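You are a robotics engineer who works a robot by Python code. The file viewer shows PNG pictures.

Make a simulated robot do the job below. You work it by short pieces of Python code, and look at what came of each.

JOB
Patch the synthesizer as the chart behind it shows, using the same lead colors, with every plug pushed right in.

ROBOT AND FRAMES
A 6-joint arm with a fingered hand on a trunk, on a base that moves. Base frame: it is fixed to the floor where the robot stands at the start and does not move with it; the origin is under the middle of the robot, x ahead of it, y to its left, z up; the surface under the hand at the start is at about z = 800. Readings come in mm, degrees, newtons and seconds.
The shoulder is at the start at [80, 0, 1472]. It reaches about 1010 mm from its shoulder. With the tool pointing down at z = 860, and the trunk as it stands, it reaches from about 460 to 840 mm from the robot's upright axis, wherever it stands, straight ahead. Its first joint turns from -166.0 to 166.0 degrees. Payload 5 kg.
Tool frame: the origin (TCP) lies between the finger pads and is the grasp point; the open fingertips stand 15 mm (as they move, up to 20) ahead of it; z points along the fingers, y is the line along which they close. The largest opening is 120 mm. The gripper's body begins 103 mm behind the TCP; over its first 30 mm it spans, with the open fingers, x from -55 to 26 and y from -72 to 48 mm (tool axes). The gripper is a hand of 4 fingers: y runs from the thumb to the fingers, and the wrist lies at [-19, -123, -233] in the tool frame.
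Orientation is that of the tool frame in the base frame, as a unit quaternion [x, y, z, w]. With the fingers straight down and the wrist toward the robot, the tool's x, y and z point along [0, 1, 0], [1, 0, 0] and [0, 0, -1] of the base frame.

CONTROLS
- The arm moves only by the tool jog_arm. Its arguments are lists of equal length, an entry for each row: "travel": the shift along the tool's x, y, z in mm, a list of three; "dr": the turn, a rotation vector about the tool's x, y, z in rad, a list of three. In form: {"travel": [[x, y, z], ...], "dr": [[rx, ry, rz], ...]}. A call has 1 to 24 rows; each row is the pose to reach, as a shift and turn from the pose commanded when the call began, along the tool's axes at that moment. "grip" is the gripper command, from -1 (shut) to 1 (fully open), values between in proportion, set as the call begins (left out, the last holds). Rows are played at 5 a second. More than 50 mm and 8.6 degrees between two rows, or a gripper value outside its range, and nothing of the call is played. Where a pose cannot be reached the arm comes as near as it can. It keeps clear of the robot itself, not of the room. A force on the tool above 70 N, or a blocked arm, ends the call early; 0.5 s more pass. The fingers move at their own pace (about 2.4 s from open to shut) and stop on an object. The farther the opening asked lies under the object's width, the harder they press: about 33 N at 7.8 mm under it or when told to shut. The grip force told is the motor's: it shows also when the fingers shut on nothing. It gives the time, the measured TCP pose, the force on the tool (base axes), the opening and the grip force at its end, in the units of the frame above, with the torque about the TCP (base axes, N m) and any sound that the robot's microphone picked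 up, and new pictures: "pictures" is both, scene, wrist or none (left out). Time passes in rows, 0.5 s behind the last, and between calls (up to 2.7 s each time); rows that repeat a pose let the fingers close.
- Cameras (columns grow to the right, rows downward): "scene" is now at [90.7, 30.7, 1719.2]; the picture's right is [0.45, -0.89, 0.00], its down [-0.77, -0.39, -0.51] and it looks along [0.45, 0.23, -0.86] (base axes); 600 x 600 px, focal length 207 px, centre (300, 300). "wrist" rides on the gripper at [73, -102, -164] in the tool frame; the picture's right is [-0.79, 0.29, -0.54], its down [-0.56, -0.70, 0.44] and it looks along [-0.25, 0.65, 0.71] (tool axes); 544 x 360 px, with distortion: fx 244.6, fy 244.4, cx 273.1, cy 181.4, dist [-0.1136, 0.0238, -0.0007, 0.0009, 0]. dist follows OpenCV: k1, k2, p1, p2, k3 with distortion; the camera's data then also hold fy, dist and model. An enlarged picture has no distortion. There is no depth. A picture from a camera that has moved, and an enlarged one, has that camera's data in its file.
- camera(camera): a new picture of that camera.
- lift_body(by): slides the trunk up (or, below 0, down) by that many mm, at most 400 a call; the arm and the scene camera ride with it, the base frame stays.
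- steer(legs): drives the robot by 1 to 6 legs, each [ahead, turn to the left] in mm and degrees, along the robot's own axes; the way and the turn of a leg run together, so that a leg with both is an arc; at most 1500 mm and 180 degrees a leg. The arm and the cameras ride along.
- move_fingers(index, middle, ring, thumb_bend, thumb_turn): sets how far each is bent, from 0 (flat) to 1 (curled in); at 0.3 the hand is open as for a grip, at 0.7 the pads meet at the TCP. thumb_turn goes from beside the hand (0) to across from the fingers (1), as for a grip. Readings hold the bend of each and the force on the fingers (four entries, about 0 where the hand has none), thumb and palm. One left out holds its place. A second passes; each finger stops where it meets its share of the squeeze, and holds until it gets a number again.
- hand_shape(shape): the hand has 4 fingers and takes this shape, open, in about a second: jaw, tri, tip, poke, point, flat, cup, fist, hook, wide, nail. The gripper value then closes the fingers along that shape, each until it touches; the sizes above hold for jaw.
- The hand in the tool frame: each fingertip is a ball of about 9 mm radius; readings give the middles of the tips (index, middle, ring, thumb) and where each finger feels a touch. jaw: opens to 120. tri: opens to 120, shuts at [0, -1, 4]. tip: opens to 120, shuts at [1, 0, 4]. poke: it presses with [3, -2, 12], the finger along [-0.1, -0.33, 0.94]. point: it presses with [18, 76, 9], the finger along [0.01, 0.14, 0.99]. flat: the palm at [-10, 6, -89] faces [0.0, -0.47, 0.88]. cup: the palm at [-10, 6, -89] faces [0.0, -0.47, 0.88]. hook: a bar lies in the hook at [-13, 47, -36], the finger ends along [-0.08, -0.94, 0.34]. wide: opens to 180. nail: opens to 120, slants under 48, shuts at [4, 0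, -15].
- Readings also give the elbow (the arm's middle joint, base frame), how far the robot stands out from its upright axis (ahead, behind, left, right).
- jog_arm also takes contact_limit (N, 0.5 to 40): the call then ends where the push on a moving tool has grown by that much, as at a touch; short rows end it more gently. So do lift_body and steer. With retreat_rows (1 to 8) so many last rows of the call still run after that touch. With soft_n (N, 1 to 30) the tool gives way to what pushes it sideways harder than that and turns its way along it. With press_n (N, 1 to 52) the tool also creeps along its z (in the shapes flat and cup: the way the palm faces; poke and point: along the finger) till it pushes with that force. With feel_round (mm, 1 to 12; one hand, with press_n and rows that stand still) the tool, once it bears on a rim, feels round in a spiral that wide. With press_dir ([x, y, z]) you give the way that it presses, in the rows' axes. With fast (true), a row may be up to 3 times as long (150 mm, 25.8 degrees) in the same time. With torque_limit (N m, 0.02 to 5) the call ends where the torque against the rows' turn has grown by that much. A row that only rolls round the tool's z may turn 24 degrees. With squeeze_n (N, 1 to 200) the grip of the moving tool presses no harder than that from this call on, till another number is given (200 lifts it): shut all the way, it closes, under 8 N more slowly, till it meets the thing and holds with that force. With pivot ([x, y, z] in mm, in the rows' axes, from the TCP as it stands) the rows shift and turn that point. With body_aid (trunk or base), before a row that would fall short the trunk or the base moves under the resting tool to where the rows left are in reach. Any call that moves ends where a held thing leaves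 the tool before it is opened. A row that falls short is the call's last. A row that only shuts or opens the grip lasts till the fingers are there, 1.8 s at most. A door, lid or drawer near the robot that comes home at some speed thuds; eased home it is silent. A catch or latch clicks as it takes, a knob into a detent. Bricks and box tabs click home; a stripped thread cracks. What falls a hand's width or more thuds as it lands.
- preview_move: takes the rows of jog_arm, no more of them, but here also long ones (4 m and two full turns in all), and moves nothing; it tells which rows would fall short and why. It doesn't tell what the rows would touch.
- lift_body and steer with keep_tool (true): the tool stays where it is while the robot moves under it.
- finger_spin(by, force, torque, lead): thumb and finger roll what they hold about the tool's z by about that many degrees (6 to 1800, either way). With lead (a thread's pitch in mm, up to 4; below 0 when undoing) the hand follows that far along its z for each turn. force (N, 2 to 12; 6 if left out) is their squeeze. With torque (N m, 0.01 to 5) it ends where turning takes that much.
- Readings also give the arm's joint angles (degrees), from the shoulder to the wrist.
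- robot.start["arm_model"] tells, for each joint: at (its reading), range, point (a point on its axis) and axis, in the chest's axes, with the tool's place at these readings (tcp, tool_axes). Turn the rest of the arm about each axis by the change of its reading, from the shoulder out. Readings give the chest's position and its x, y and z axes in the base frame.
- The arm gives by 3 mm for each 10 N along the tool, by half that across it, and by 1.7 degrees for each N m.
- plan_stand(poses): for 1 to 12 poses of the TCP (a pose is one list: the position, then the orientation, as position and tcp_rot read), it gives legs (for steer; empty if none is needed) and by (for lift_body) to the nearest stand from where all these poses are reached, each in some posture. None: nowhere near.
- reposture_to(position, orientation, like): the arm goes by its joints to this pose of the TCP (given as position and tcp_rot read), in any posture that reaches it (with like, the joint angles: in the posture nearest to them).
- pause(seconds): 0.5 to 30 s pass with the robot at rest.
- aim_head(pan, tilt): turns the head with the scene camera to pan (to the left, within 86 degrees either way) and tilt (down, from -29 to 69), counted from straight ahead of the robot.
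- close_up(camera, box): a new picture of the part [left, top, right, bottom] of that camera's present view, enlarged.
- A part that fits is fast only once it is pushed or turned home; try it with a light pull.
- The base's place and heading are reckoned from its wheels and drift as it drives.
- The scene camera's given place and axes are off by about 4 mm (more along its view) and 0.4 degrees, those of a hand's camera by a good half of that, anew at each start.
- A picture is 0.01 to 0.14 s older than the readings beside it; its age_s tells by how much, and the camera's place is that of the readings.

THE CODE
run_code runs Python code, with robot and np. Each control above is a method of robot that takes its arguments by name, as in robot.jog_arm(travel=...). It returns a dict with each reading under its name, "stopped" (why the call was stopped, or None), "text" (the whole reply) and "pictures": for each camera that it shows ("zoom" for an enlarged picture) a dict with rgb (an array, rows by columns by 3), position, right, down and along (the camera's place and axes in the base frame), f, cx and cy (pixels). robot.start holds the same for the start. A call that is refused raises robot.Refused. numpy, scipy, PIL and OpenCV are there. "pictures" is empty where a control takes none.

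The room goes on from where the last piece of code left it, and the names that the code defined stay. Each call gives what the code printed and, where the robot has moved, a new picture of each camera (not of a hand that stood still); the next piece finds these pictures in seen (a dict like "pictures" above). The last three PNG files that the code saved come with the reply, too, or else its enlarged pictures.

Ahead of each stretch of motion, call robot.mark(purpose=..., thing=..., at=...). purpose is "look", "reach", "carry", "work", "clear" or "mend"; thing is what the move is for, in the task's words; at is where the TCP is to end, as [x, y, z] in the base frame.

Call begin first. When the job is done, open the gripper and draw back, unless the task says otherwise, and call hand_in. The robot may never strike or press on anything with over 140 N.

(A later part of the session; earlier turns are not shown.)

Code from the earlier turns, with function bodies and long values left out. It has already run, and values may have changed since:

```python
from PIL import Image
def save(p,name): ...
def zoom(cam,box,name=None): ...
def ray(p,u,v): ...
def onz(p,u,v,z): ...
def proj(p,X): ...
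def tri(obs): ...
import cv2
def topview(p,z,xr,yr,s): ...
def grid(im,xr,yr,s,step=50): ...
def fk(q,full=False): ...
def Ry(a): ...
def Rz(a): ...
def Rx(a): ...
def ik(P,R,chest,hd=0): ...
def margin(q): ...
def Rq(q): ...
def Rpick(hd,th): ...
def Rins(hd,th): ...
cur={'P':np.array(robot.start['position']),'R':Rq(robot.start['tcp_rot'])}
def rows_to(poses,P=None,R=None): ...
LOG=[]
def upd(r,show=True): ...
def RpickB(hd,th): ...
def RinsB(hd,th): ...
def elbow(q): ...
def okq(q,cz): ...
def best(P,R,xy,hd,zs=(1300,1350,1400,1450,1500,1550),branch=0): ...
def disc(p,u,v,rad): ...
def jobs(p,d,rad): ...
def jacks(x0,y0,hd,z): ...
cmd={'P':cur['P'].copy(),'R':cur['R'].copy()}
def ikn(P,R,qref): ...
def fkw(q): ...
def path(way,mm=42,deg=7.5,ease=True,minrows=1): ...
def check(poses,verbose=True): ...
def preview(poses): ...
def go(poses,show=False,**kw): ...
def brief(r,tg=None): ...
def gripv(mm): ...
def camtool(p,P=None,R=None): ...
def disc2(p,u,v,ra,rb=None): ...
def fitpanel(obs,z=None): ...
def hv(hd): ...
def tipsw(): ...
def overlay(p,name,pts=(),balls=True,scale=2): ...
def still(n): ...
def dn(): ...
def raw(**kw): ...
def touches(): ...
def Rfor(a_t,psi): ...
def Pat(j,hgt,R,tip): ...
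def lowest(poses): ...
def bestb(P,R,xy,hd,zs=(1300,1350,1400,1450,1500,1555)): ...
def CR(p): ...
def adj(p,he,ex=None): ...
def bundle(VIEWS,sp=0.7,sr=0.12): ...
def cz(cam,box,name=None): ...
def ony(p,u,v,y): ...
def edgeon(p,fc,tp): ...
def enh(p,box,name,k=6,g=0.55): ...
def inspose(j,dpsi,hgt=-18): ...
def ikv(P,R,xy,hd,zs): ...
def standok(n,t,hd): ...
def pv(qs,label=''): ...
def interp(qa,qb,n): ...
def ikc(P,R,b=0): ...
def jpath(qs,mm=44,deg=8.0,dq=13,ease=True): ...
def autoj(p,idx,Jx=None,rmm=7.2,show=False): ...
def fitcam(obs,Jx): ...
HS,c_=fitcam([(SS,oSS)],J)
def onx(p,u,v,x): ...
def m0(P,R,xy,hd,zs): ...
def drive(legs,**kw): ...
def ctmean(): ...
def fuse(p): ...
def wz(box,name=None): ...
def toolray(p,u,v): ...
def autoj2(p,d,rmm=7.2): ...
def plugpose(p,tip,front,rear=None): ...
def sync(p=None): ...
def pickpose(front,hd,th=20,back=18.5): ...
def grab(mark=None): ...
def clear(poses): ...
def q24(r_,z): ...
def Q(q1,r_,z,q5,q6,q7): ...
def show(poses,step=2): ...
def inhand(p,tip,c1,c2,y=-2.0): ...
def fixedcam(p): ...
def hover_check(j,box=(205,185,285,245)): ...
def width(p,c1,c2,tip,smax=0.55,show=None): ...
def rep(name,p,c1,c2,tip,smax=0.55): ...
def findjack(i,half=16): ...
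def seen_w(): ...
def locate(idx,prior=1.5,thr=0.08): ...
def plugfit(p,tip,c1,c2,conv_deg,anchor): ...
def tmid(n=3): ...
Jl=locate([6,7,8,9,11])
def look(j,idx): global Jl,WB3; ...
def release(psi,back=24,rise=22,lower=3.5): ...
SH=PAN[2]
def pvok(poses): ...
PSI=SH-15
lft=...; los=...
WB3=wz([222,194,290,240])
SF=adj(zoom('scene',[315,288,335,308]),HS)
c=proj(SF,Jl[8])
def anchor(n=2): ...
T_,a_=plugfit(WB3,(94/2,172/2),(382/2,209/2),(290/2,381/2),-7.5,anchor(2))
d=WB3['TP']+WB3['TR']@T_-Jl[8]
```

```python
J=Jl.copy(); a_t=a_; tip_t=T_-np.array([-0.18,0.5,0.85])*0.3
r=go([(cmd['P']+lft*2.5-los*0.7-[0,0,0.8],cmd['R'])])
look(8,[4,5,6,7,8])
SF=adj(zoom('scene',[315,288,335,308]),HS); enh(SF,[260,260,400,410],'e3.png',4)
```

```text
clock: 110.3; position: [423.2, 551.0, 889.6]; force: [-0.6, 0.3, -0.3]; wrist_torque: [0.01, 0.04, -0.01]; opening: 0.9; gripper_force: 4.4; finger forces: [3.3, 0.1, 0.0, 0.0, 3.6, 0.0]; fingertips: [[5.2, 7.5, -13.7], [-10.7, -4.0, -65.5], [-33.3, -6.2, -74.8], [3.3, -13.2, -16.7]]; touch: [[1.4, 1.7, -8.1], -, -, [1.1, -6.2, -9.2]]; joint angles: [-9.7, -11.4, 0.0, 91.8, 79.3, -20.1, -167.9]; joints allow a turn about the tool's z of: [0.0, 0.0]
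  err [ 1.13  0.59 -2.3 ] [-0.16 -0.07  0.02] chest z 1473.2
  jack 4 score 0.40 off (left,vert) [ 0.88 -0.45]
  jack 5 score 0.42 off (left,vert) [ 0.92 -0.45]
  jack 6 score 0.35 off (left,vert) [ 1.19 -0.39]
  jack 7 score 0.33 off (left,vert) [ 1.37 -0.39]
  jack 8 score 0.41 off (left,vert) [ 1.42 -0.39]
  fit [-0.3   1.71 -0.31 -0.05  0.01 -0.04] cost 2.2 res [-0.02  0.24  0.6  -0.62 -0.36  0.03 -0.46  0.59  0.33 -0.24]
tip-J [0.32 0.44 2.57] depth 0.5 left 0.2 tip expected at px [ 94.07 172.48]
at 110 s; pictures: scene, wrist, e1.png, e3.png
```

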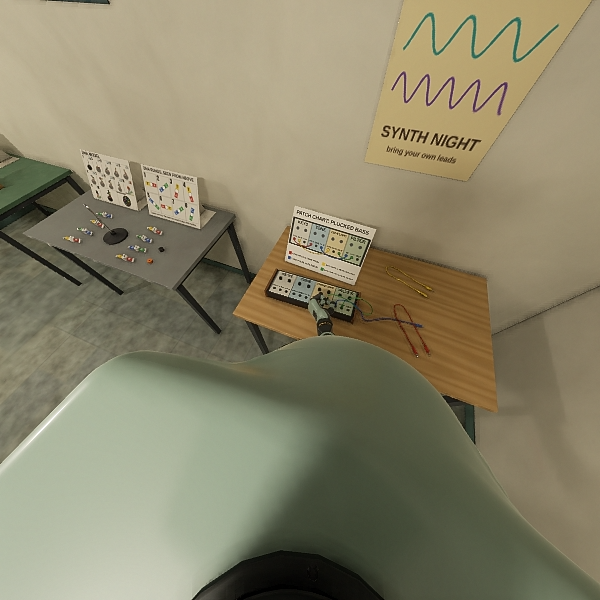

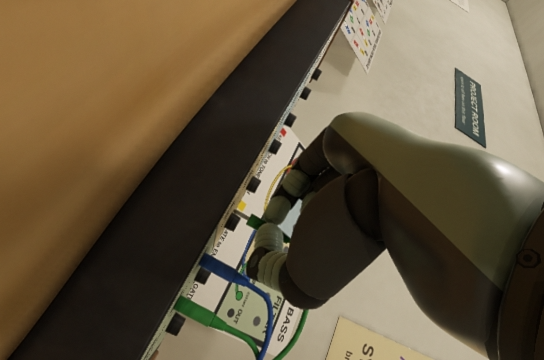

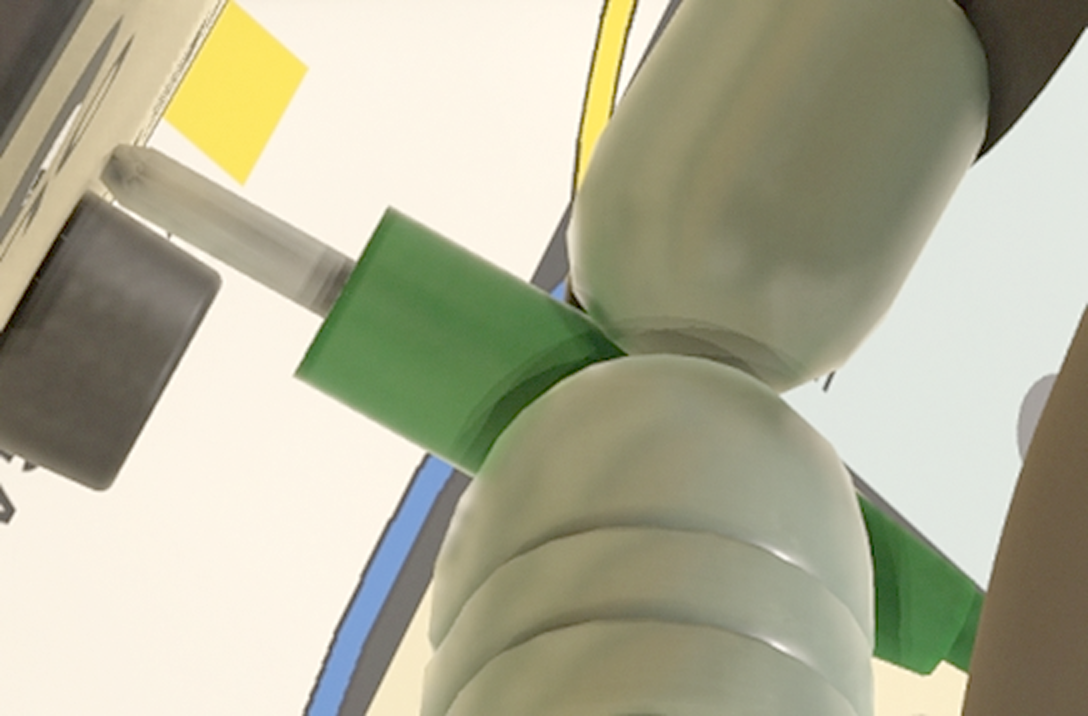

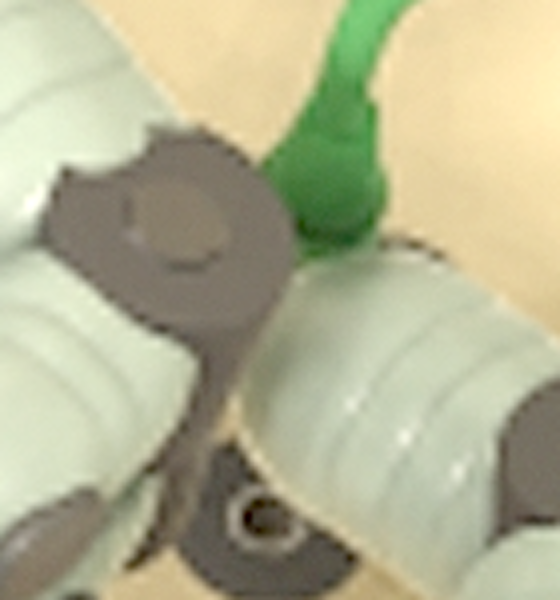

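```python
r=go([(cmd['P']+[0,0,0.5],cmd['R'])]*3,squeeze_n=20)
r=upd(robot.pause(seconds=1.0),False); brief(r)
look(8,[4,5,6,7,8])
SF=adj(zoom('scene',[315,288,335,308]),HS); enh(SF,[260,260,400,410],'e3.png',4)
```

```text
clock: 111.0; position: [424.2, 549.7, 890.8]; force: [-0.4, -0.5, -0.3]; mean force: [0.21, 0.29, -0.41]; wrist_torque: [-0.01, -0.02, -0.02]; opening: 0.4; gripper_force: 8.9; finger forces: [8.0, 0.0, 0.1, 0.0, 8.1, 0.1]; fingertips: [[5.2, 7.5, -13.7], [-11.0, -3.3, -67.8], [-33.6, -4.7, -76.9], [3.3, -13.2, -16.7]]; touch: [[-0.2, 2.7, -7.4], -, -, [-0.3, -6.6, -8.2]]; joint angles: [-9.6, -11.4, 0.0, 91.8, 79.2, -20.2, -167.7]; joints allow a turn about the tool's z of: [0.0, 0.0]
  err [ 2.13 -0.71 -1.6 ] [-0.16 -0.07  0.02] chest z 1473.2
clock: 112.0; position: [424.2, 549.7, 890.8]; force: [-0.3, -0.1, -0.7]; mean force: [-0.27, -0.38, -0.01]; wrist_torque: [-0.03, 0.01, 0.02]; opening: 0.4; gripper_force: 8.9; finger forces: [7.9, 0.0, 0.1, 0.0, 8.1, 0.0]; fingertips: [[5.2, 7.5, -13.7], [-10.7, -3.1, -68.6], [-34.1, -5.6, -78.2], [3.3, -13.2, -16.7]]; touch: [[-0.3, 2.0, -6.5], -, -, [0.2, -7.0, -8.0]]; joint angles: [-9.6, -11.4, 0.0, 91.8, 79.2, -20.2, -167.7]
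  jack 4 score 0.41 off (left,vert) [-0.2  -0.06]
  jack 5 score 0.43 off (left,vert) [ 0.02 -0.12]
  jack 6 score 0.37 off (left,vert) [ 0.07 -0.12]
  jack 7 score 0.37 off (left,vert) [ 0.3  -0.12]
  jack 8 score 0.41 off (left,vert) [ 0.34 -0.15]
  fit [ 0.17  0.89 -0.17  0.02  0.02 -0.09] cost 2.1 res [ 0.04 -0.55 -0.11  0.83  0.33 -0.45 -0.49  0.6   0.19 -0.2 ]
tip-J [0.5  0.51 3.14] depth 0.7 left 0.1 tip expected at px [ 94.31 174.08]
at 112 s; pictures: scene, wrist, e1.png, e3.png
```

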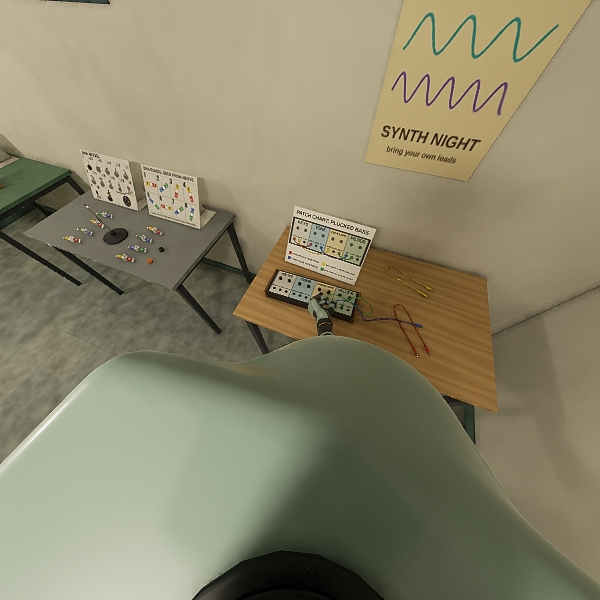

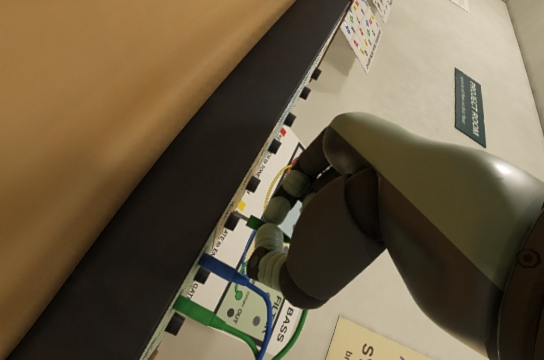

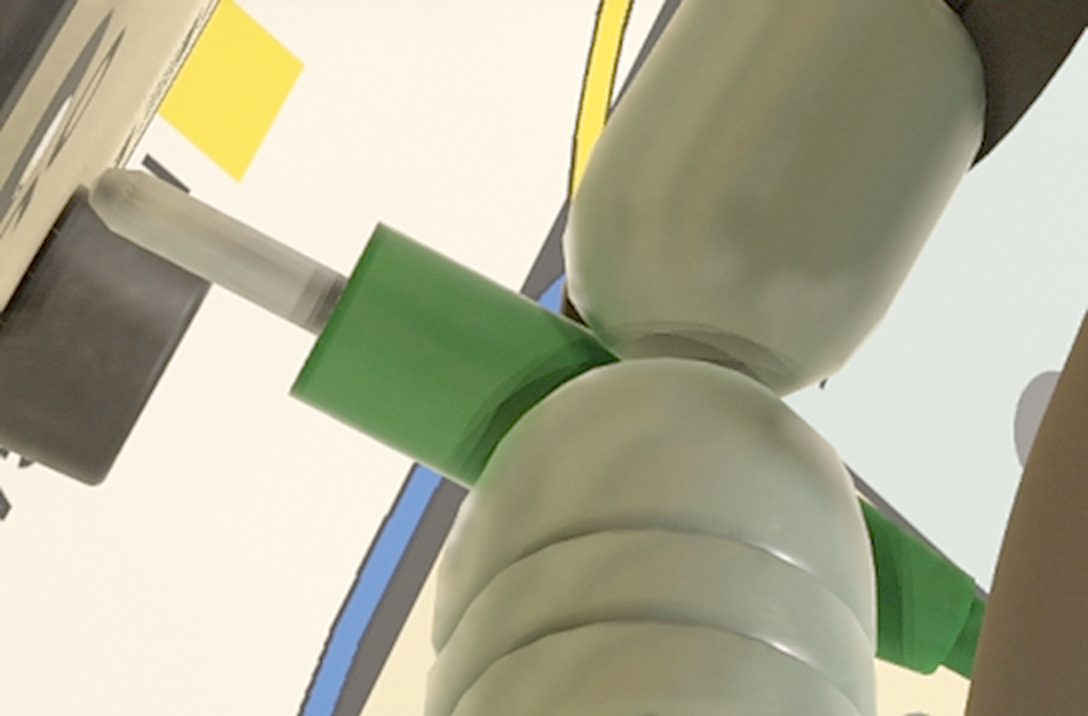

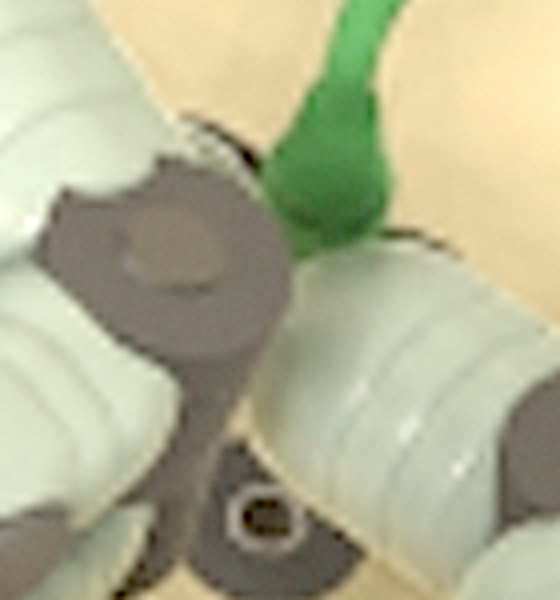

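```python
T_,a_=plugfit(WB3,(94/2,185/2),(379/2,223/2),(291/2,394/2),1.0,anchor(2))
def scene_depth(T_,a_,obs,j):
    o,dd=toolray(fixedcam(WB3),*proj(fixedcam(WB3),T_)); c=proj(SF,Jl[j])
    for s in (-2,-1,0,1,2,3):
        X=WB3['TP']+WB3['TR']@(T_+dd*s-a_*39.2); print(s,(proj(SF,X)-c)*4,'seen',obs)
    return dd
dd=scene_depth(T_,a_,(327-267,178-517),8)
d=WB3['TP']+WB3['TR']@T_-Jl[8]; print('tip-J',d,'depth %.1f left %.1f'%(d@los,d@lft),'axis',WB3['TR']@a_)
```

```text
touch mid [-0.15 -2.22 -7.53] spacing 9.2 out 1.1
a [0.96 0.06 0.28] theta 16.3 tip [34.14  0.91  3.  ] front [20.74  0.04 -0.93] tip len 14.0 pinch behind front 22.0 miss 1.0
-2 [  58.   -318.37] seen (60, -339)
-1 [  57.93 -329.8 ] seen (60, -339)
0 [  57.86 -341.21] seen (60, -339)
1 [  57.8  -352.61] seen (60, -339)
2 [  57.73 -364.  ] seen (60, -339)
3 [  57.66 -375.37] seen (60, -339)
tip-J [5.61 3.32 3.15] depth 6.5 left -0.6 axis [ 0.05  0.01 -1.  ]
at 112 s; pictures: none, as the robot has not moved
```

```python
J=Jl.copy(); a_t=a_; tip_t=T_-dd*0.2; sync(WB3)
Ri=Rfor(a_t,PSI)
pp=path([(Pat(8,2.3,Ri,tip_t),Ri)],mm=3.5,deg=1.5,ease=False)
r=go(pp); look(8,[4,5,6,7,8])
SF=adj(zoom('scene',[315,288,335,308]),HS); enh(SF,[260,260,400,410],'e3.png',4)
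```

```text
clock: 112.9; position: [419.8, 546.2, 890.0]; force: [-1.3, -0.5, -0.5]; wrist_torque: [-0.01, 0.02, -0.01]; opening: 0.4; gripper_force: 9.2; finger forces: [7.9, 0.1, 0.0, 0.0, 8.2, 0.1]; fingertips: [[5.2, 7.5, -13.7], [-10.7, -3.1, -68.6], [-34.1, -5.6, -78.2], [3.3, -13.2, -16.7]]; touch: [[0.7, 2.0, -6.3], -, -, [-0.6, -7.0, -8.3]]; joint angles: [-9.4, -11.9, 0.0, 94.2, 67.5, -21.4, -154.7]; joints allow a turn about the tool's z of: [0.0, -170.0]
  err [ 0.03 -0.77  0.86] [-0.18 -0.07  0.01] chest z 1473.2
  jack 4 score 0.48 off (left,vert) [-0.2   0.84]
  jack 5 score 0.50 off (left,vert) [-0.25  0.78]
  jack 6 score 0.43 off (left,vert) [-0.24  0.75]
  jack 7 score 0.43 off (left,vert) [-0.33  0.69]
  jack 8 score 0.47 off (left,vert) [-0.47  0.6 ]
  fit [-0.59 -0.58  0.49  0.1  -0.01 -0.1 ] cost 1.4 res [-0.05 -0.12  0.27 -0.18 -0.35  0.34 -0.23  0.16  0.33 -0.21]
tip-J [ 0.09 -0.1   2.17] depth 0.0 left -0.1 tip expected at px [ 94.37 185.57]
at 113 s; pictures: scene, wrist, e1.png, e3.png
```

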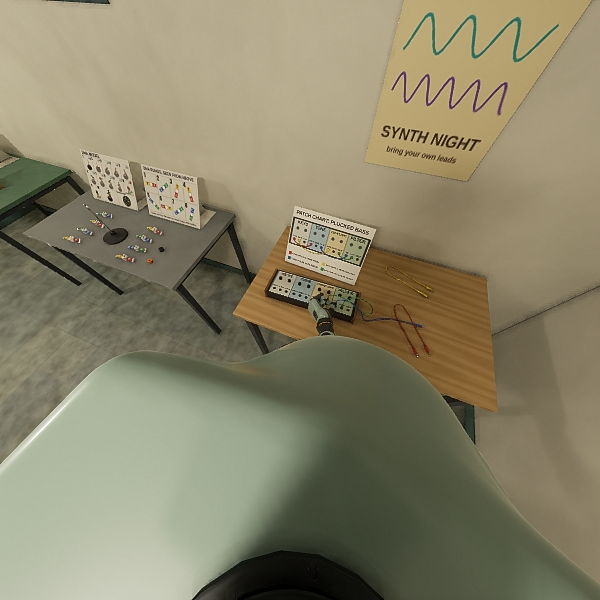

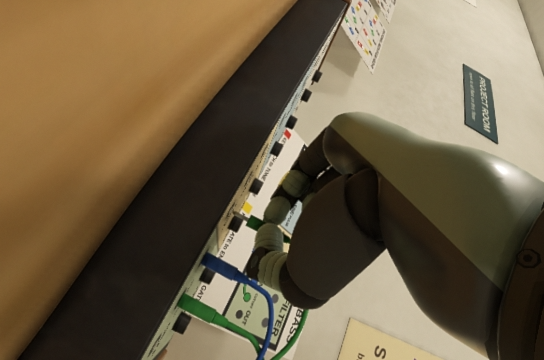

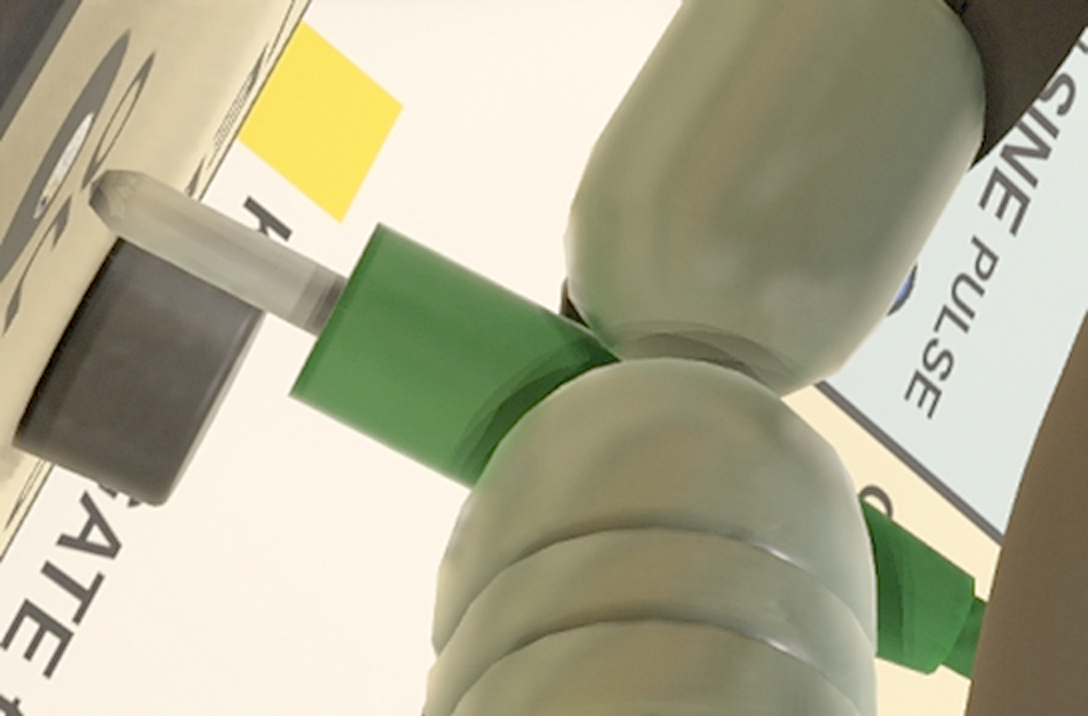

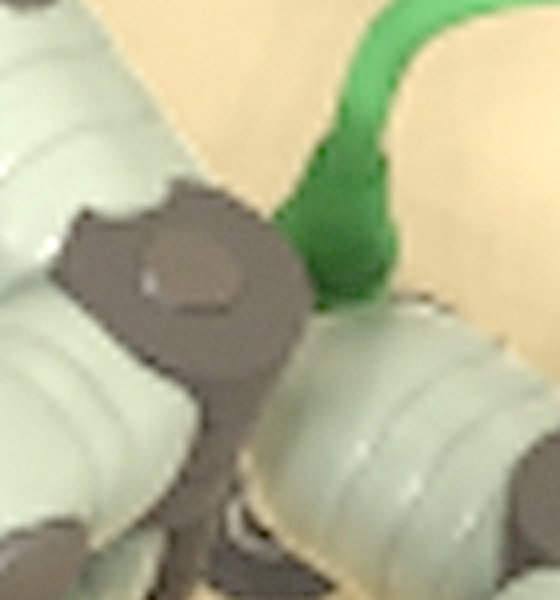

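```python
P1=cmd['P'].copy(); R1=cmd['R'].copy()
r=go([(P1-[0,0,k],R1) for k in (1.5,3,4.5,6,7.5)],contact_limit=3)
WB3=wz([228,200,296,246]); enh(WB3,[0,0,544,358],'e1.png',2,0.5)
```

```text
clock: 114.9; position: [419.3, 547.5, 882.5]; force: [-0.4, 1.2, 1.1]; wrist_torque: [0.07, 0.02, 0.0]; opening: 0.4; gripper_force: 15.1; finger forces: [13.3, 0.0, 0.0, 0.1, 13.0, 0.1]; fingertips: [[5.2, 7.5, -13.7], [-10.8, -1.8, -70.6], [-34.1, -5.6, -78.2], [4.7, -12.3, -15.4]]; touch: [[1.1, 2.7, -5.6], -, -, [-0.7, -6.7, -7.6]]; joint angles: [-9.5, -11.6, 0.0, 92.7, 70.1, -20.9, -157.5]; joints allow a turn about the tool's z of: [0.0, -180.0]; stopped in row 5: the force on the tool changed by as much as was asked; the commanded pose now lies on the row's line, as far along as the tool got
  err [-0.47  0.53  0.86] [-0.18 -0.07  0.01] chest z 1473.2
at 115 s; pictures: scene, wrist, e1.png
```

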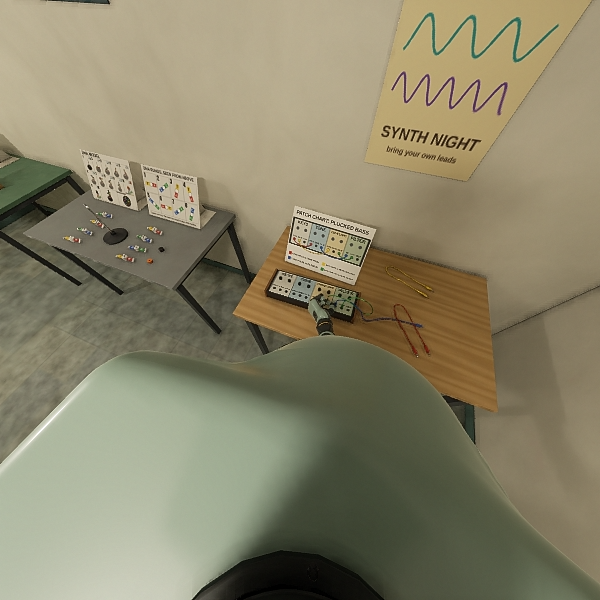

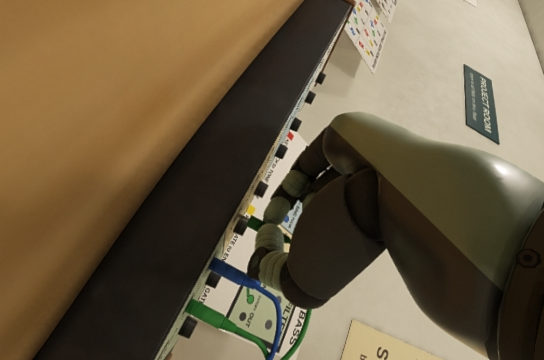

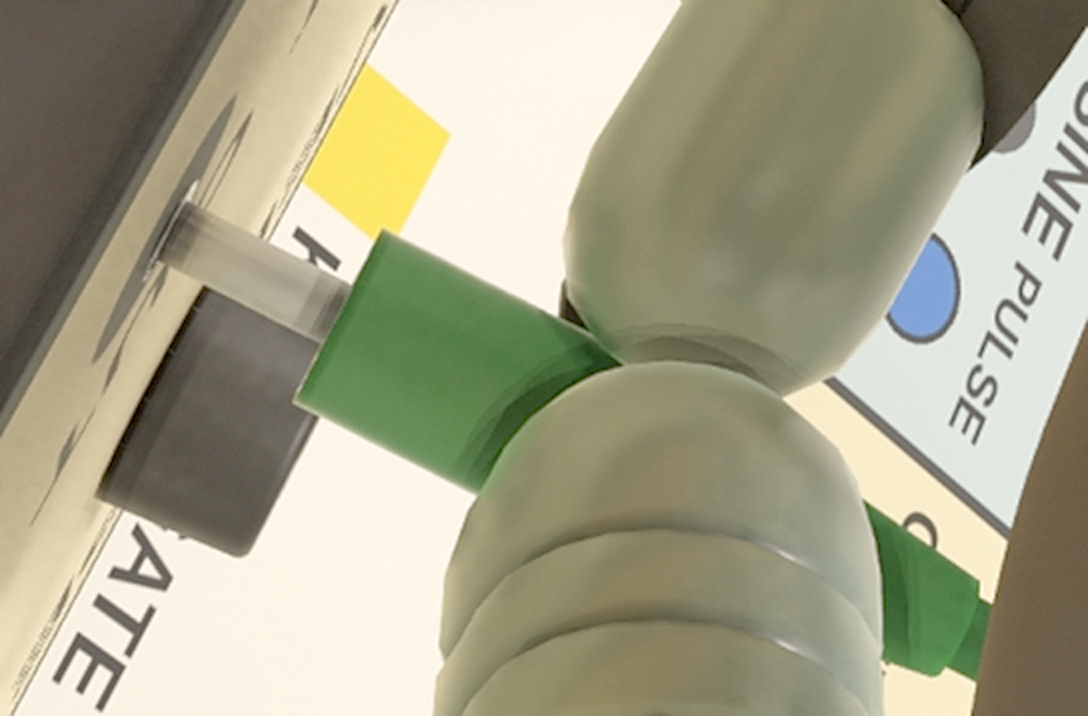

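```python
def push(total,back=1.5,left=0.0,lim=12.5):
    P1=cmd['P'].copy(); R1=cmd['R'].copy(); dv=lft*left-los*back
    n=int(np.ceil(total/1.8)); r=go([(P1+dv*min(1,0.2+k/7.)-[0,0,k],R1) for k in np.linspace(0,total,n+1)[1:]],contact_limit=lim)
    p=wz([228,200,296,246]); enh(p,[0,0,544,358],'e1.png',2,0.5); return r
r=push(17,back=1.3,left=0.6)
```

```text
clock: 117.3; position: [415.9, 547.3, 866.3]; force: [-5.4, -0.5, 2.0]; wrist_torque: [0.0, -0.02, -0.03]; opening: 0.4; gripper_force: 19.9; finger forces: [0.0, 0.0, 0.0, 0.0, 0.2, 0.1]; fingertips: [[6.0, 4.7, -16.7], [-11.1, -2.0, -69.4], [-34.1, -5.6, -78.2], [1.4, -9.1, -18.2]]; joint angles: [-9.6, -11.3, 0.0, 89.6, 77.5, -20.0, -165.4]; joints allow a turn about the tool's z of: [0.0, 0.0]
  err [-2.    0.08  0.8 ] [-0.07  0.    0.09] chest z 1473.5
at 117 s; pictures: scene, wrist, e1.png
```

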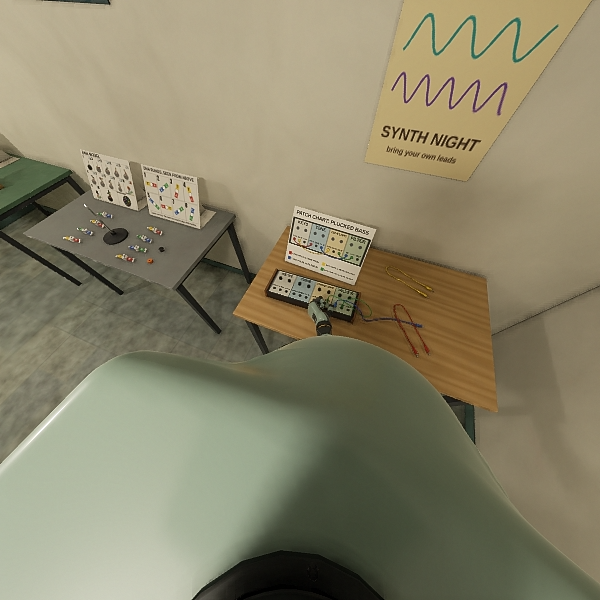

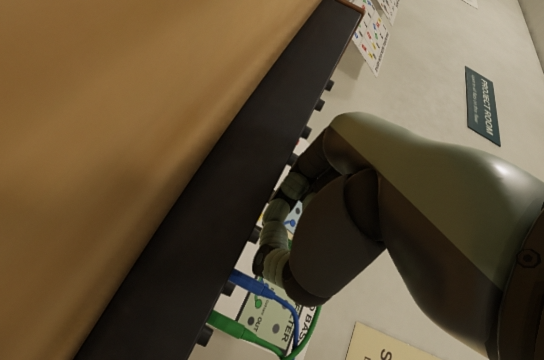

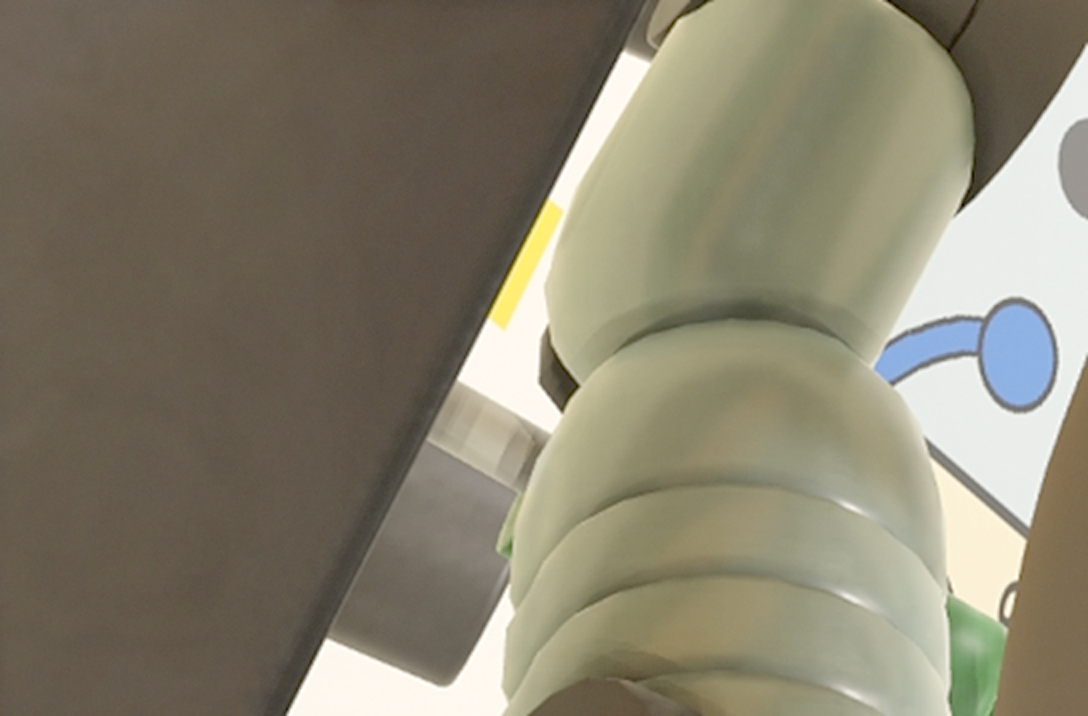

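```python
robot.mark(purpose='mend',thing='green plug in ENVELOPE OUT',at=[float(v) for v in cur['P']+[0,0,10]])
sync(); P1=cmd['P'].copy(); R1=cmd['R'].copy(); hh=hv(PSI)
r=go([(P1-hh*2.5,R1),(P1-hh*3+[0,0,3],R1),(P1-hh*3+[0,0,7],R1),(P1-hh*3+[0,0,10],R1)],grip=gripv(19))
look(8,[4,5,6,7])
SF=adj(zoom('scene',[315,288,335,308]),HS); enh(SF,[260,240,400,410],'e3.png',4)
```

```text
clock: 118.4; position: [415.2, 546.9, 875.2]; force: [-0.6, -0.8, 0.2]; wrist_torque: [-0.01, -0.03, 0.02]; opening: 17.8; gripper_force: 0.1; finger forces: [0.1, 0.1, 0.1, 0.1, 0.0, 0.1]; fingertips: [[3.3, 18.9, -15.2], [-10.7, -4.0, -55.4], [-33.2, -8.4, -64.8], [2.6, -20.3, -15.4]]; joint angles: [-9.6, -12.0, 0.0, 91.9, 73.1, -20.4, -160.7]; joints allow a turn about the tool's z of: [0.0, -180.0]
  err [ 2.3  -0.25 -1.1 ] [ 0.07 -0.   -0.09] chest z 1471.7
  jack 4 score 0.30 off (left,vert) [0.52 0.42]
  jack 5 score 0.31 off (left,vert) [0.57 0.36]
  jack 6 score 0.55 off (left,vert) [0.57 0.33]
  jack 7 score 0.45 off (left,vert) [0.43 0.24]
  fit [-0.78  0.12  0.1   0.09  0.01 -0.04] cost 1.3 res [ 0.06 -0.43 -0.02  0.22 -0.52  0.46  0.4  -0.26]
tip-J [ -3.64  -0.08 -11.84] depth -3.0 left 2.1 tip expected at px [ 94.31 185.51]
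at 118 s; pictures: scene, wrist, e1.png, e3.png
```

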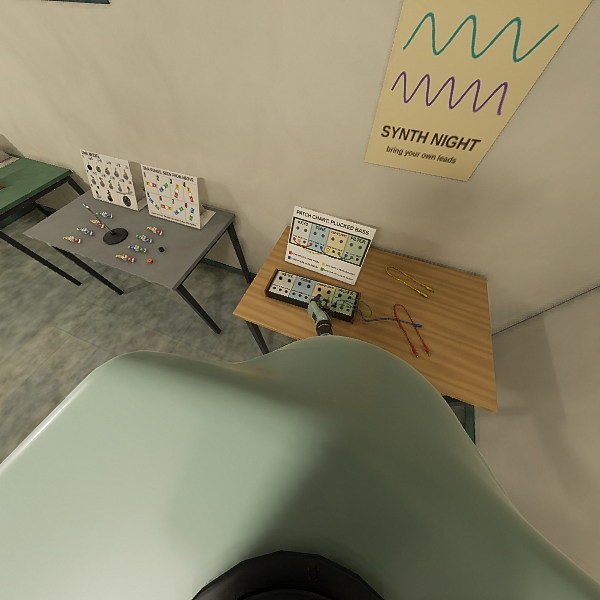

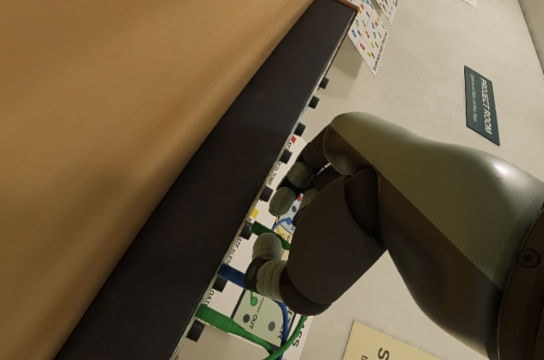

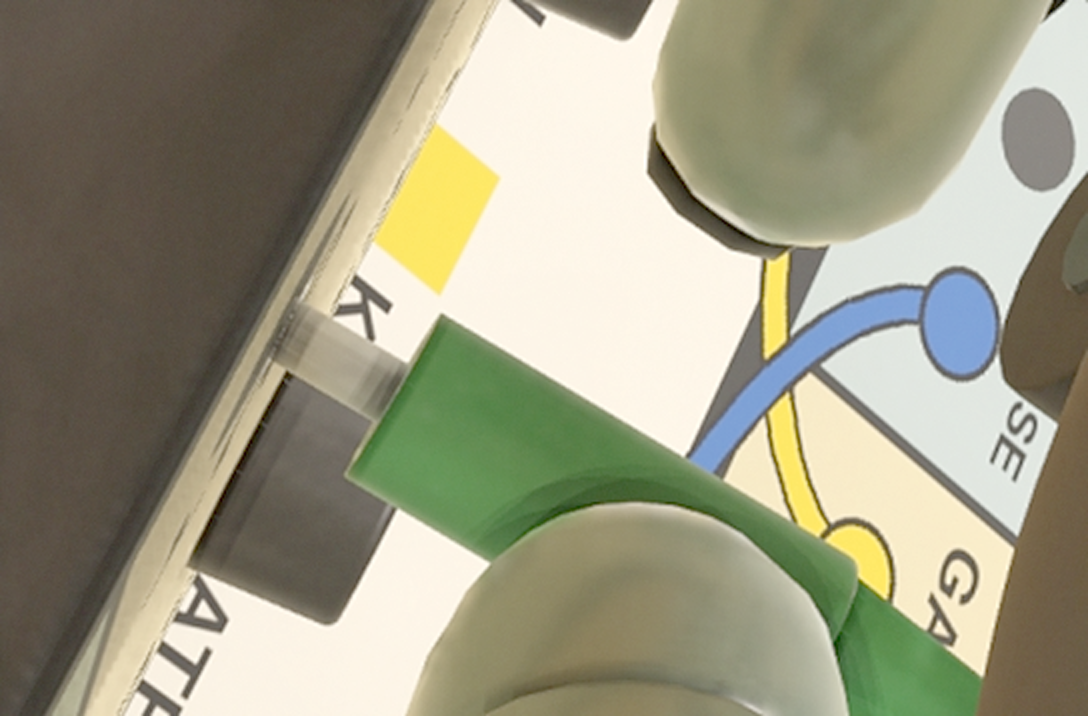

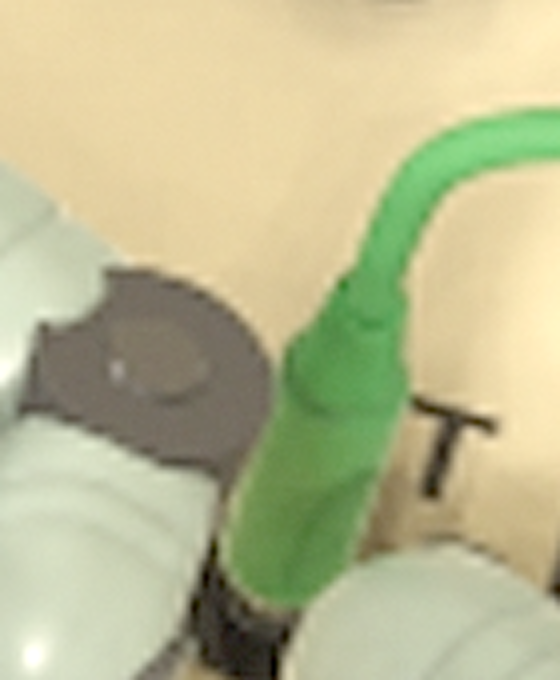

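```python
WB3=wz([228,200,296,246]); enh(WB3,[0,0,544,358],'e1.png',2,0.5)
p=wz([190,160,340,260]); enh(p,[0,0,544,358],'e2.png',2,0.5)
print(WB3['TP'],cur['P'], WB3['TR'].T@(Jl[8]-WB3['TP']), WB3['TR'].T@(Jl[8]+[0,0,20]-WB3['TP']))
print(cur['r']['text'])
```

```text
[415.39 546.98 875.22] [415.2 546.9 875.2] [21.82 -0.06  3.02] [ 2.66 -1.36 -2.58]
clock: 118.4
position: [415.2, 546.9, 875.2]
tcp_rot: [-0.04, 0.799, -0.011, 0.6]
force: [-0.6, -0.8, 0.2]
wrist_torque: [-0.01, -0.03, 0.02]
opening: 17.8
gripper_force: 0.1
shape: nail
bend: [0.72, 0.93, 0.95, 0.48, 1.0]
finger forces: [0.1, 0.1, 0.1, 0.1, 0.0, 0.1]
fingertips: [[3.3, 18.9, -15.2], [-10.7, -4.0, -55.4], [-33.2, -8.4, -64.8], [2.6, -20.3, -15.4]]
joint angles: [-9.6, -12.0, 0.0, 91.9, 73.1, -20.4, -160.7]
elbow: [-103.8, 307.2, 1068.4]
joints allow a turn about the tool's z of: [0.0, -180.0]
trunk travel left (down, up): [-751.0, 89.0]
robot x, y, heading: [-141.2, 309.5, 10.4]
stands out: [590.0, 296.0, 338.0, 338.0]
chest position: [-140.4, 307.9, 1471.7]
chest axes: [[0.9835, 0.1809, -0.0001], [-0.1809, 0.9835, 0.0], [0.0001, 0.0, 1.0]]
head pan, tilt: [26.8, 59.4]
at 118 s; pictures: e1.png, e2.png
```

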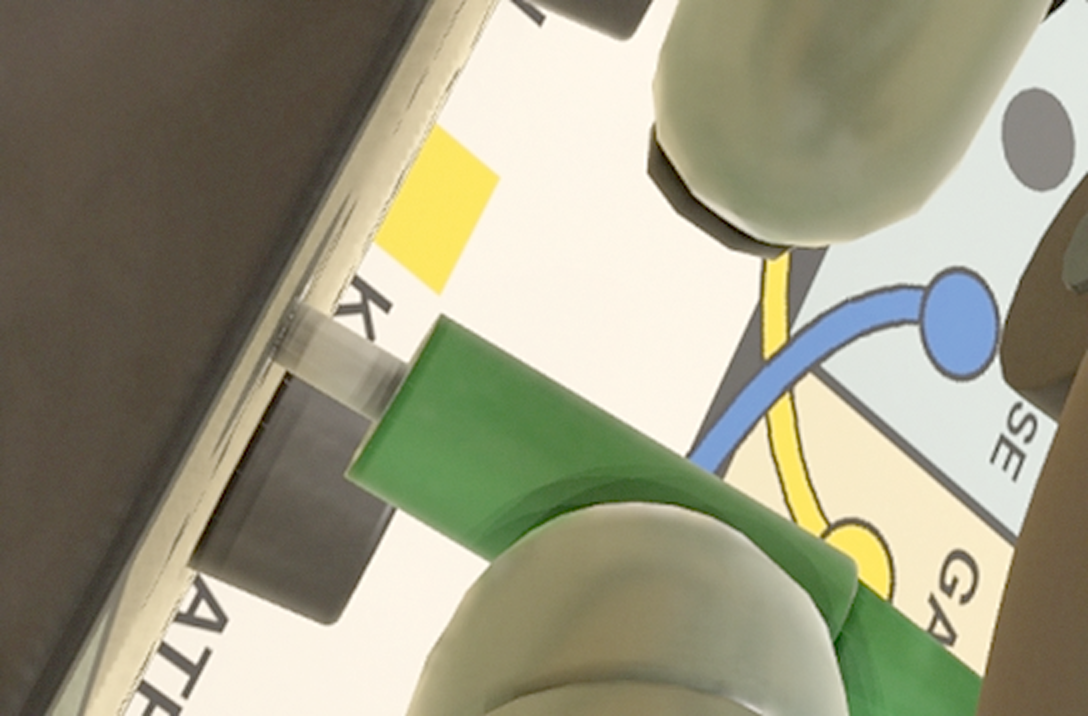

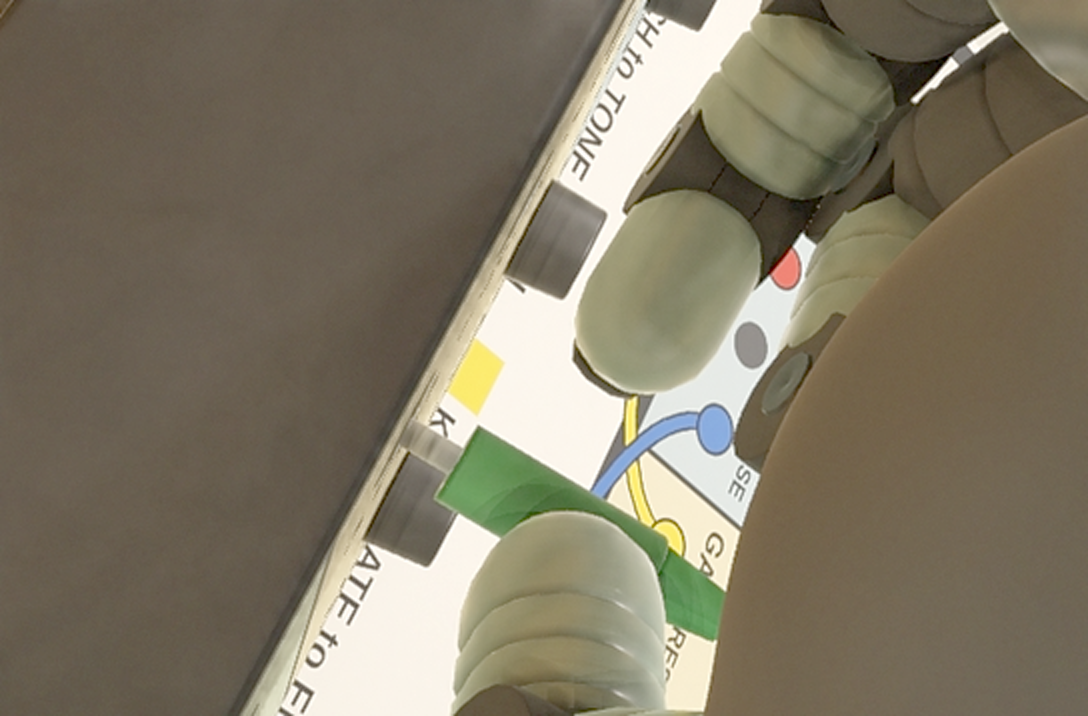

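```python
for h in (0,6.3,31.8): print(h,proj(WB3,Jl[8]+[0,0,h])*2)
ps=robot.camera(camera='scene')['pictures']['scene']
c=proj(adj(ps,HS),Jl[8]+[0,0,15]); print(c)
S=adj(zoom('scene',[int(c[0]-25),int(c[1]-25),int(c[0]+25),int(c[1]+25)]),HS)
im=np.asarray(S['rgb']).astype('uint8').copy(); print(im.shape)
for j in (7,8,9,10):
    for h in ((0,6.3,31.8,43) if j==8 else (0,25.5)):
        u=proj(S,Jl[j]+[0,0,h]); cv2.circle(im,(int(u[0]),int(u[1])),2,(255,0,255),-1)
Image.fromarray(im).resize((1000,1000),Image.BICUBIC).save('s1.png')
```

```text
0 [282.43 324.61]
6.3 [389.42 379.78]
31.8 [822.54 603.1 ]
[326.94 302.43]
(600, 600, 3)
at 118 s; pictures: s1.png
```

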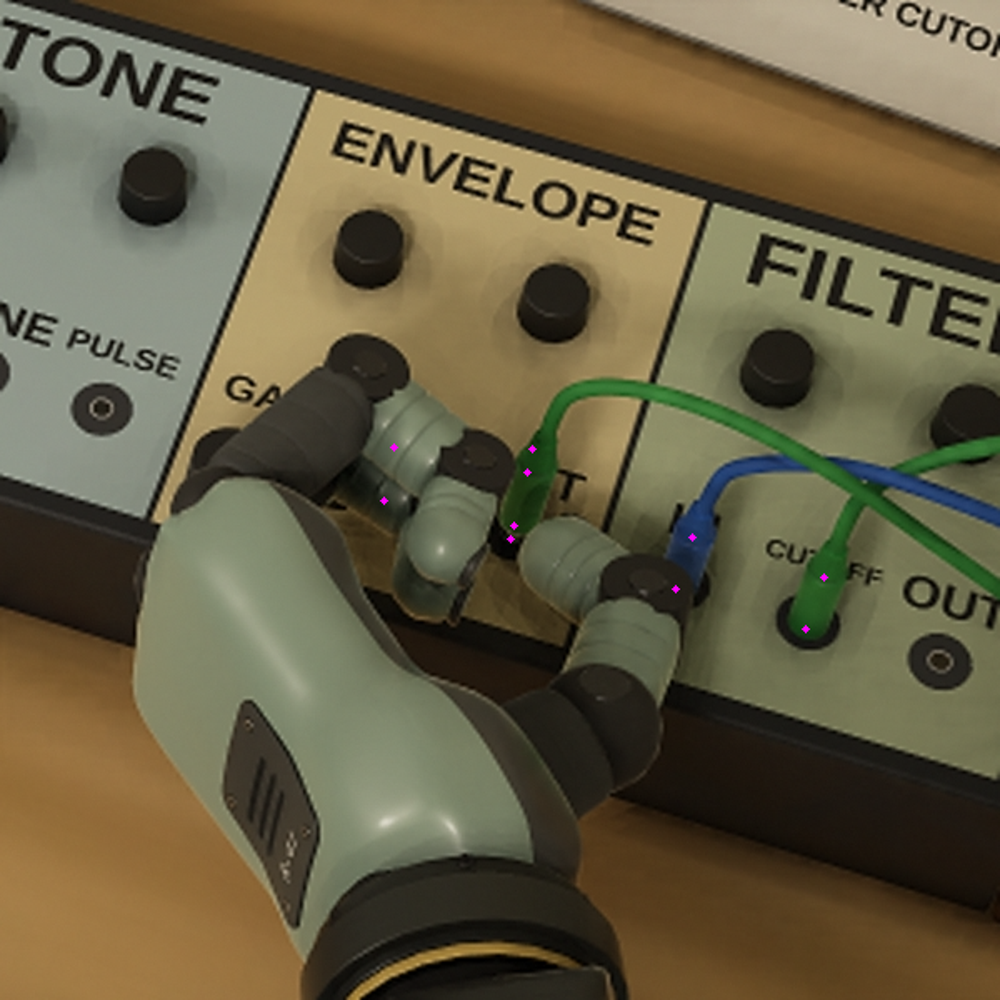

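```python
R=WB3['TR'];P=WB3['TP']
def onplane_x(u,v,x):
    o,d=ray(S,u*0.6,v*0.6); o=R.T@(o-P); d=R.T@d; return o+d*(x-o[0])/d[0]
for nm,(u,v,x) in dict(thumbtip=(565,560,2.6),knuckle=(645,585,-8),kn2=(605,690,-8),idxtip=(442,548,3.3),idxk=(472,458,-7),idxk2=(368,368,-7)).items():
    print(nm,onplane_x(u,v,x))
for j in (8,9):
    for h in (10,22,35): print(j,h,R.T@(Jl[j]+[0,0,h]-P))
print(R.T@hv(PSI),R.T@hv(PSI+90))
for l in LOG[-14:]: print(l['clock'],l['position'],l.get('opening'),l.get('fingertips')[0],l.get('fingertips')[3],l.get('touch'),l.get('force'))
```

```text
thumbtip [  2.6  -19.57 -14.26]
knuckle [ -8.   -41.25 -20.05]
kn2 [ -8.   -49.55 -55.81]
idxtip [  3.3    5.29 -29.26]
idxk [-7.   11.08 -8.35]
idxk2 [-7.   46.14  2.56]
8 10 [12.24 -0.71  0.22]
8 22 [ 0.75 -1.49 -3.14]
8 35 [-11.71  -2.33  -6.79]
9 10 [ 11.79 -40.29  10.89]
9 22 [  0.3  -41.07   7.53]
9 35 [-12.15 -41.92   3.89]
[-0.28 -0.    0.96] [-0.06  1.   -0.02]
98.0 [291.7, 354.8, 794.2] 21.7 [4.1, 20.2, -14.9] [3.3, -21.6, -16.6] [[-1.5, 17.3, -7.1], None, None, [-2.4, -12.3, -7.5]] [-1.6, 0.8, 3.2]
99.5 [293.1, 354.2, 793.8] 4.3 [4.7, 8.4, -14.5] [2.6, -13.9, -16.7] [[4.0, 3.5, -12.3], None, None, [1.3, -6.2, -10.7]] [-0.1, 0.3, 2.9]
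103.8 [423.3, 550.2, 904.5] 0.2 [5.7, 7.8, -14.1] [2.1, -13.0, -15.1] [[4.0, 2.1, -10.3], None, None, [1.7, -6.3, -10.1]] [0.4, 1.0, -0.6]
105.5 [425.7, 548.2, 892.7] 0.9 [5.0, 8.0, -14.1] [4.8, -13.4, -15.7] [[4.5, 1.4, -10.6], None, None, [2.3, -6.1, -9.4]] [0.0, -0.3, -0.4]
106.0 [425.7, 549.8, 890.5] 0.9 [5.0, 8.0, -14.1] [4.8, -13.4, -15.7] [[4.8, 1.6, -10.3], None, None, [2.4, -6.2, -10.0]] [0.2, -0.9, 0.1]
107.7 [424.1, 548.8, 888.7] 0.0 [7.8, 8.1, -13.4] [3.6, -11.7, -16.7] [[8.2, 2.3, -8.3], None, None, [4.4, -5.4, -8.3]] [-1.0, 2.1, 1.9]
109.6 [424.7, 547.7, 890.9] 0.8 [6.2, 8.0, -13.9] [3.3, -13.2, -16.7] [[3.4, 1.9, -8.8], None, None, [2.3, -5.8, -9.2]] [-0.5, 0.0, -0.4]
110.3 [423.2, 551.0, 889.6] 0.9 [5.2, 7.5, -13.7] [3.3, -13.2, -16.7] [[1.4, 1.7, -8.1], None, None, [1.1, -6.2, -9.2]] [-0.6, 0.3, -0.3]
111.0 [424.2, 549.7, 890.8] 0.4 [5.2, 7.5, -13.7] [3.3, -13.2, -16.7] [[-0.2, 2.7, -7.4], None, None, [-0.3, -6.6, -8.2]] [-0.4, -0.5, -0.3]
112.0 [424.2, 549.7, 890.8] 0.4 [5.2, 7.5, -13.7] [3.3, -13.2, -16.7] [[-0.3, 2.0, -6.5], None, None, [0.2, -7.0, -8.0]] [-0.3, -0.1, -0.7]
112.9 [419.8, 546.2, 890.0] 0.4 [5.2, 7.5, -13.7] [3.3, -13.2, -16.7] [[0.7, 2.0, -6.3], None, None, [-0.6, -7.0, -8.3]] [-1.3, -0.5, -0.5]
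114.9 [419.3, 547.5, 882.5] 0.4 [5.2, 7.5, -13.7] [4.7, -12.3, -15.4] [[1.1, 2.7, -5.6], None, None, [-0.7, -6.7, -7.6]] [-0.4, 1.2, 1.1]
117.3 [415.9, 547.3, 866.3] 0.4 [6.0, 4.7, -16.7] [1.4, -9.1, -18.2] None [-5.4, -0.5, 2.0]
118.4 [415.2, 546.9, 875.2] 17.8 [3.3, 18.9, -15.2] [2.6, -20.3, -15.4] None [-0.6, -0.8, 0.2]
at 118 s; pictures: none, as the robot has not moved
```

```python
print({k:v for k,v in LOG[-2].items() if k in('finger forces','touch','force','wrist_torque','text')})
J=Jl; sync(WB3)
for dp in (0,-4,-8):
    Rn=Rz(dp)@cmd['R']; ax=J[8]+[0,0,23.5]+hv(SH-90)*0.8
    Pn=ax-Rn@np.array([3.2,-1.8,-13.6])
    print(dp,Pn,ikn(Pn,Rn,cur['q']),ikn(Pn-[0,0,13],Rn,cur['q'])); clear([(Pn-[0,0,8],Rn)])
```

```text
{'text': "clock: 117.3\nposition: [415.9, 547.3, 866.3]\ntcp_rot: [-0.041, 0.799, -0.011, 0.6]\nforce: [-5.4, -0.5, 2.0]\nwrist_torque: [0.0, -0.02, -0.03]\nopening: 0.4\ngripper_force: 19.9\nshape: nail\nbend: [0.77, 1.0, 1.0, 0.52, 1.0]\nfinger forces: [0.0, 0.0, 0.0, 0.0, 0.2, 0.1]\nfingertips: [[6.0, 4.7, -16.7], [-11.1, -2.0, -69.4], [-34.1, -5.6, -78.2], [1.4, -9.1, -18.2]]\njoint angles: [-9.6, -11.3, 0.0, 89.6, 77.5, -20.0, -165.4]\nelbow: [-100.7, 308.4, 1065.7]\njoints allow a turn about the tool's z of: [0.0, 0.0]\ntrunk travel left (down, up): [-751.0, 89.0]\nrobot x, y, heading: [-141.3, 309.5, 10.4]\nstands out: [589.0, 296.0, 338.0, 338.0]\nchest position: [-140.1, 307.2, 1473.5]\nchest axes: [[0.9835, 0.181, 0.0007], [-0.181, 0.9835, 0.0], [-0.0007, -0.0001, 1.0]]\nhead pan, tilt: [26.8, 59.4]", 'force': [-5.4, -0.5, 2.0], 'wrist_torque': [0.0, -0.02, -0.03], 'finger forces': [0.0, 0.0, 0.0, 0.0, 0.2, 0.1]}
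0 [426.33 547.04 876.12] [  -8.81  -10.41    0.     90.54   73.25  -21.26 -160.94] [  -8.81   -9.85    0.     87.75   78.88  -20.73 -166.97]
clearance chart 185 synth -4 table 20
-4 [426.47 546.07 876.12] [ -11.99  -10.79    0.     90.87   67.2   -14.58 -153.3 ] [ -11.99  -10.23    0.     88.09   75.51  -13.87 -161.87]
clearance chart 185 synth -4 table 20
-8 [426.54 545.09 876.12] [ -15.23  -10.88    0.     90.96   50.18   -8.41 -134.69] [ -15.23  -10.32    0.     88.17   63.81   -7.19 -148.44]
clearance chart 185 synth -4 table 20
at 118 s; pictures: none, as the robot has not moved
```

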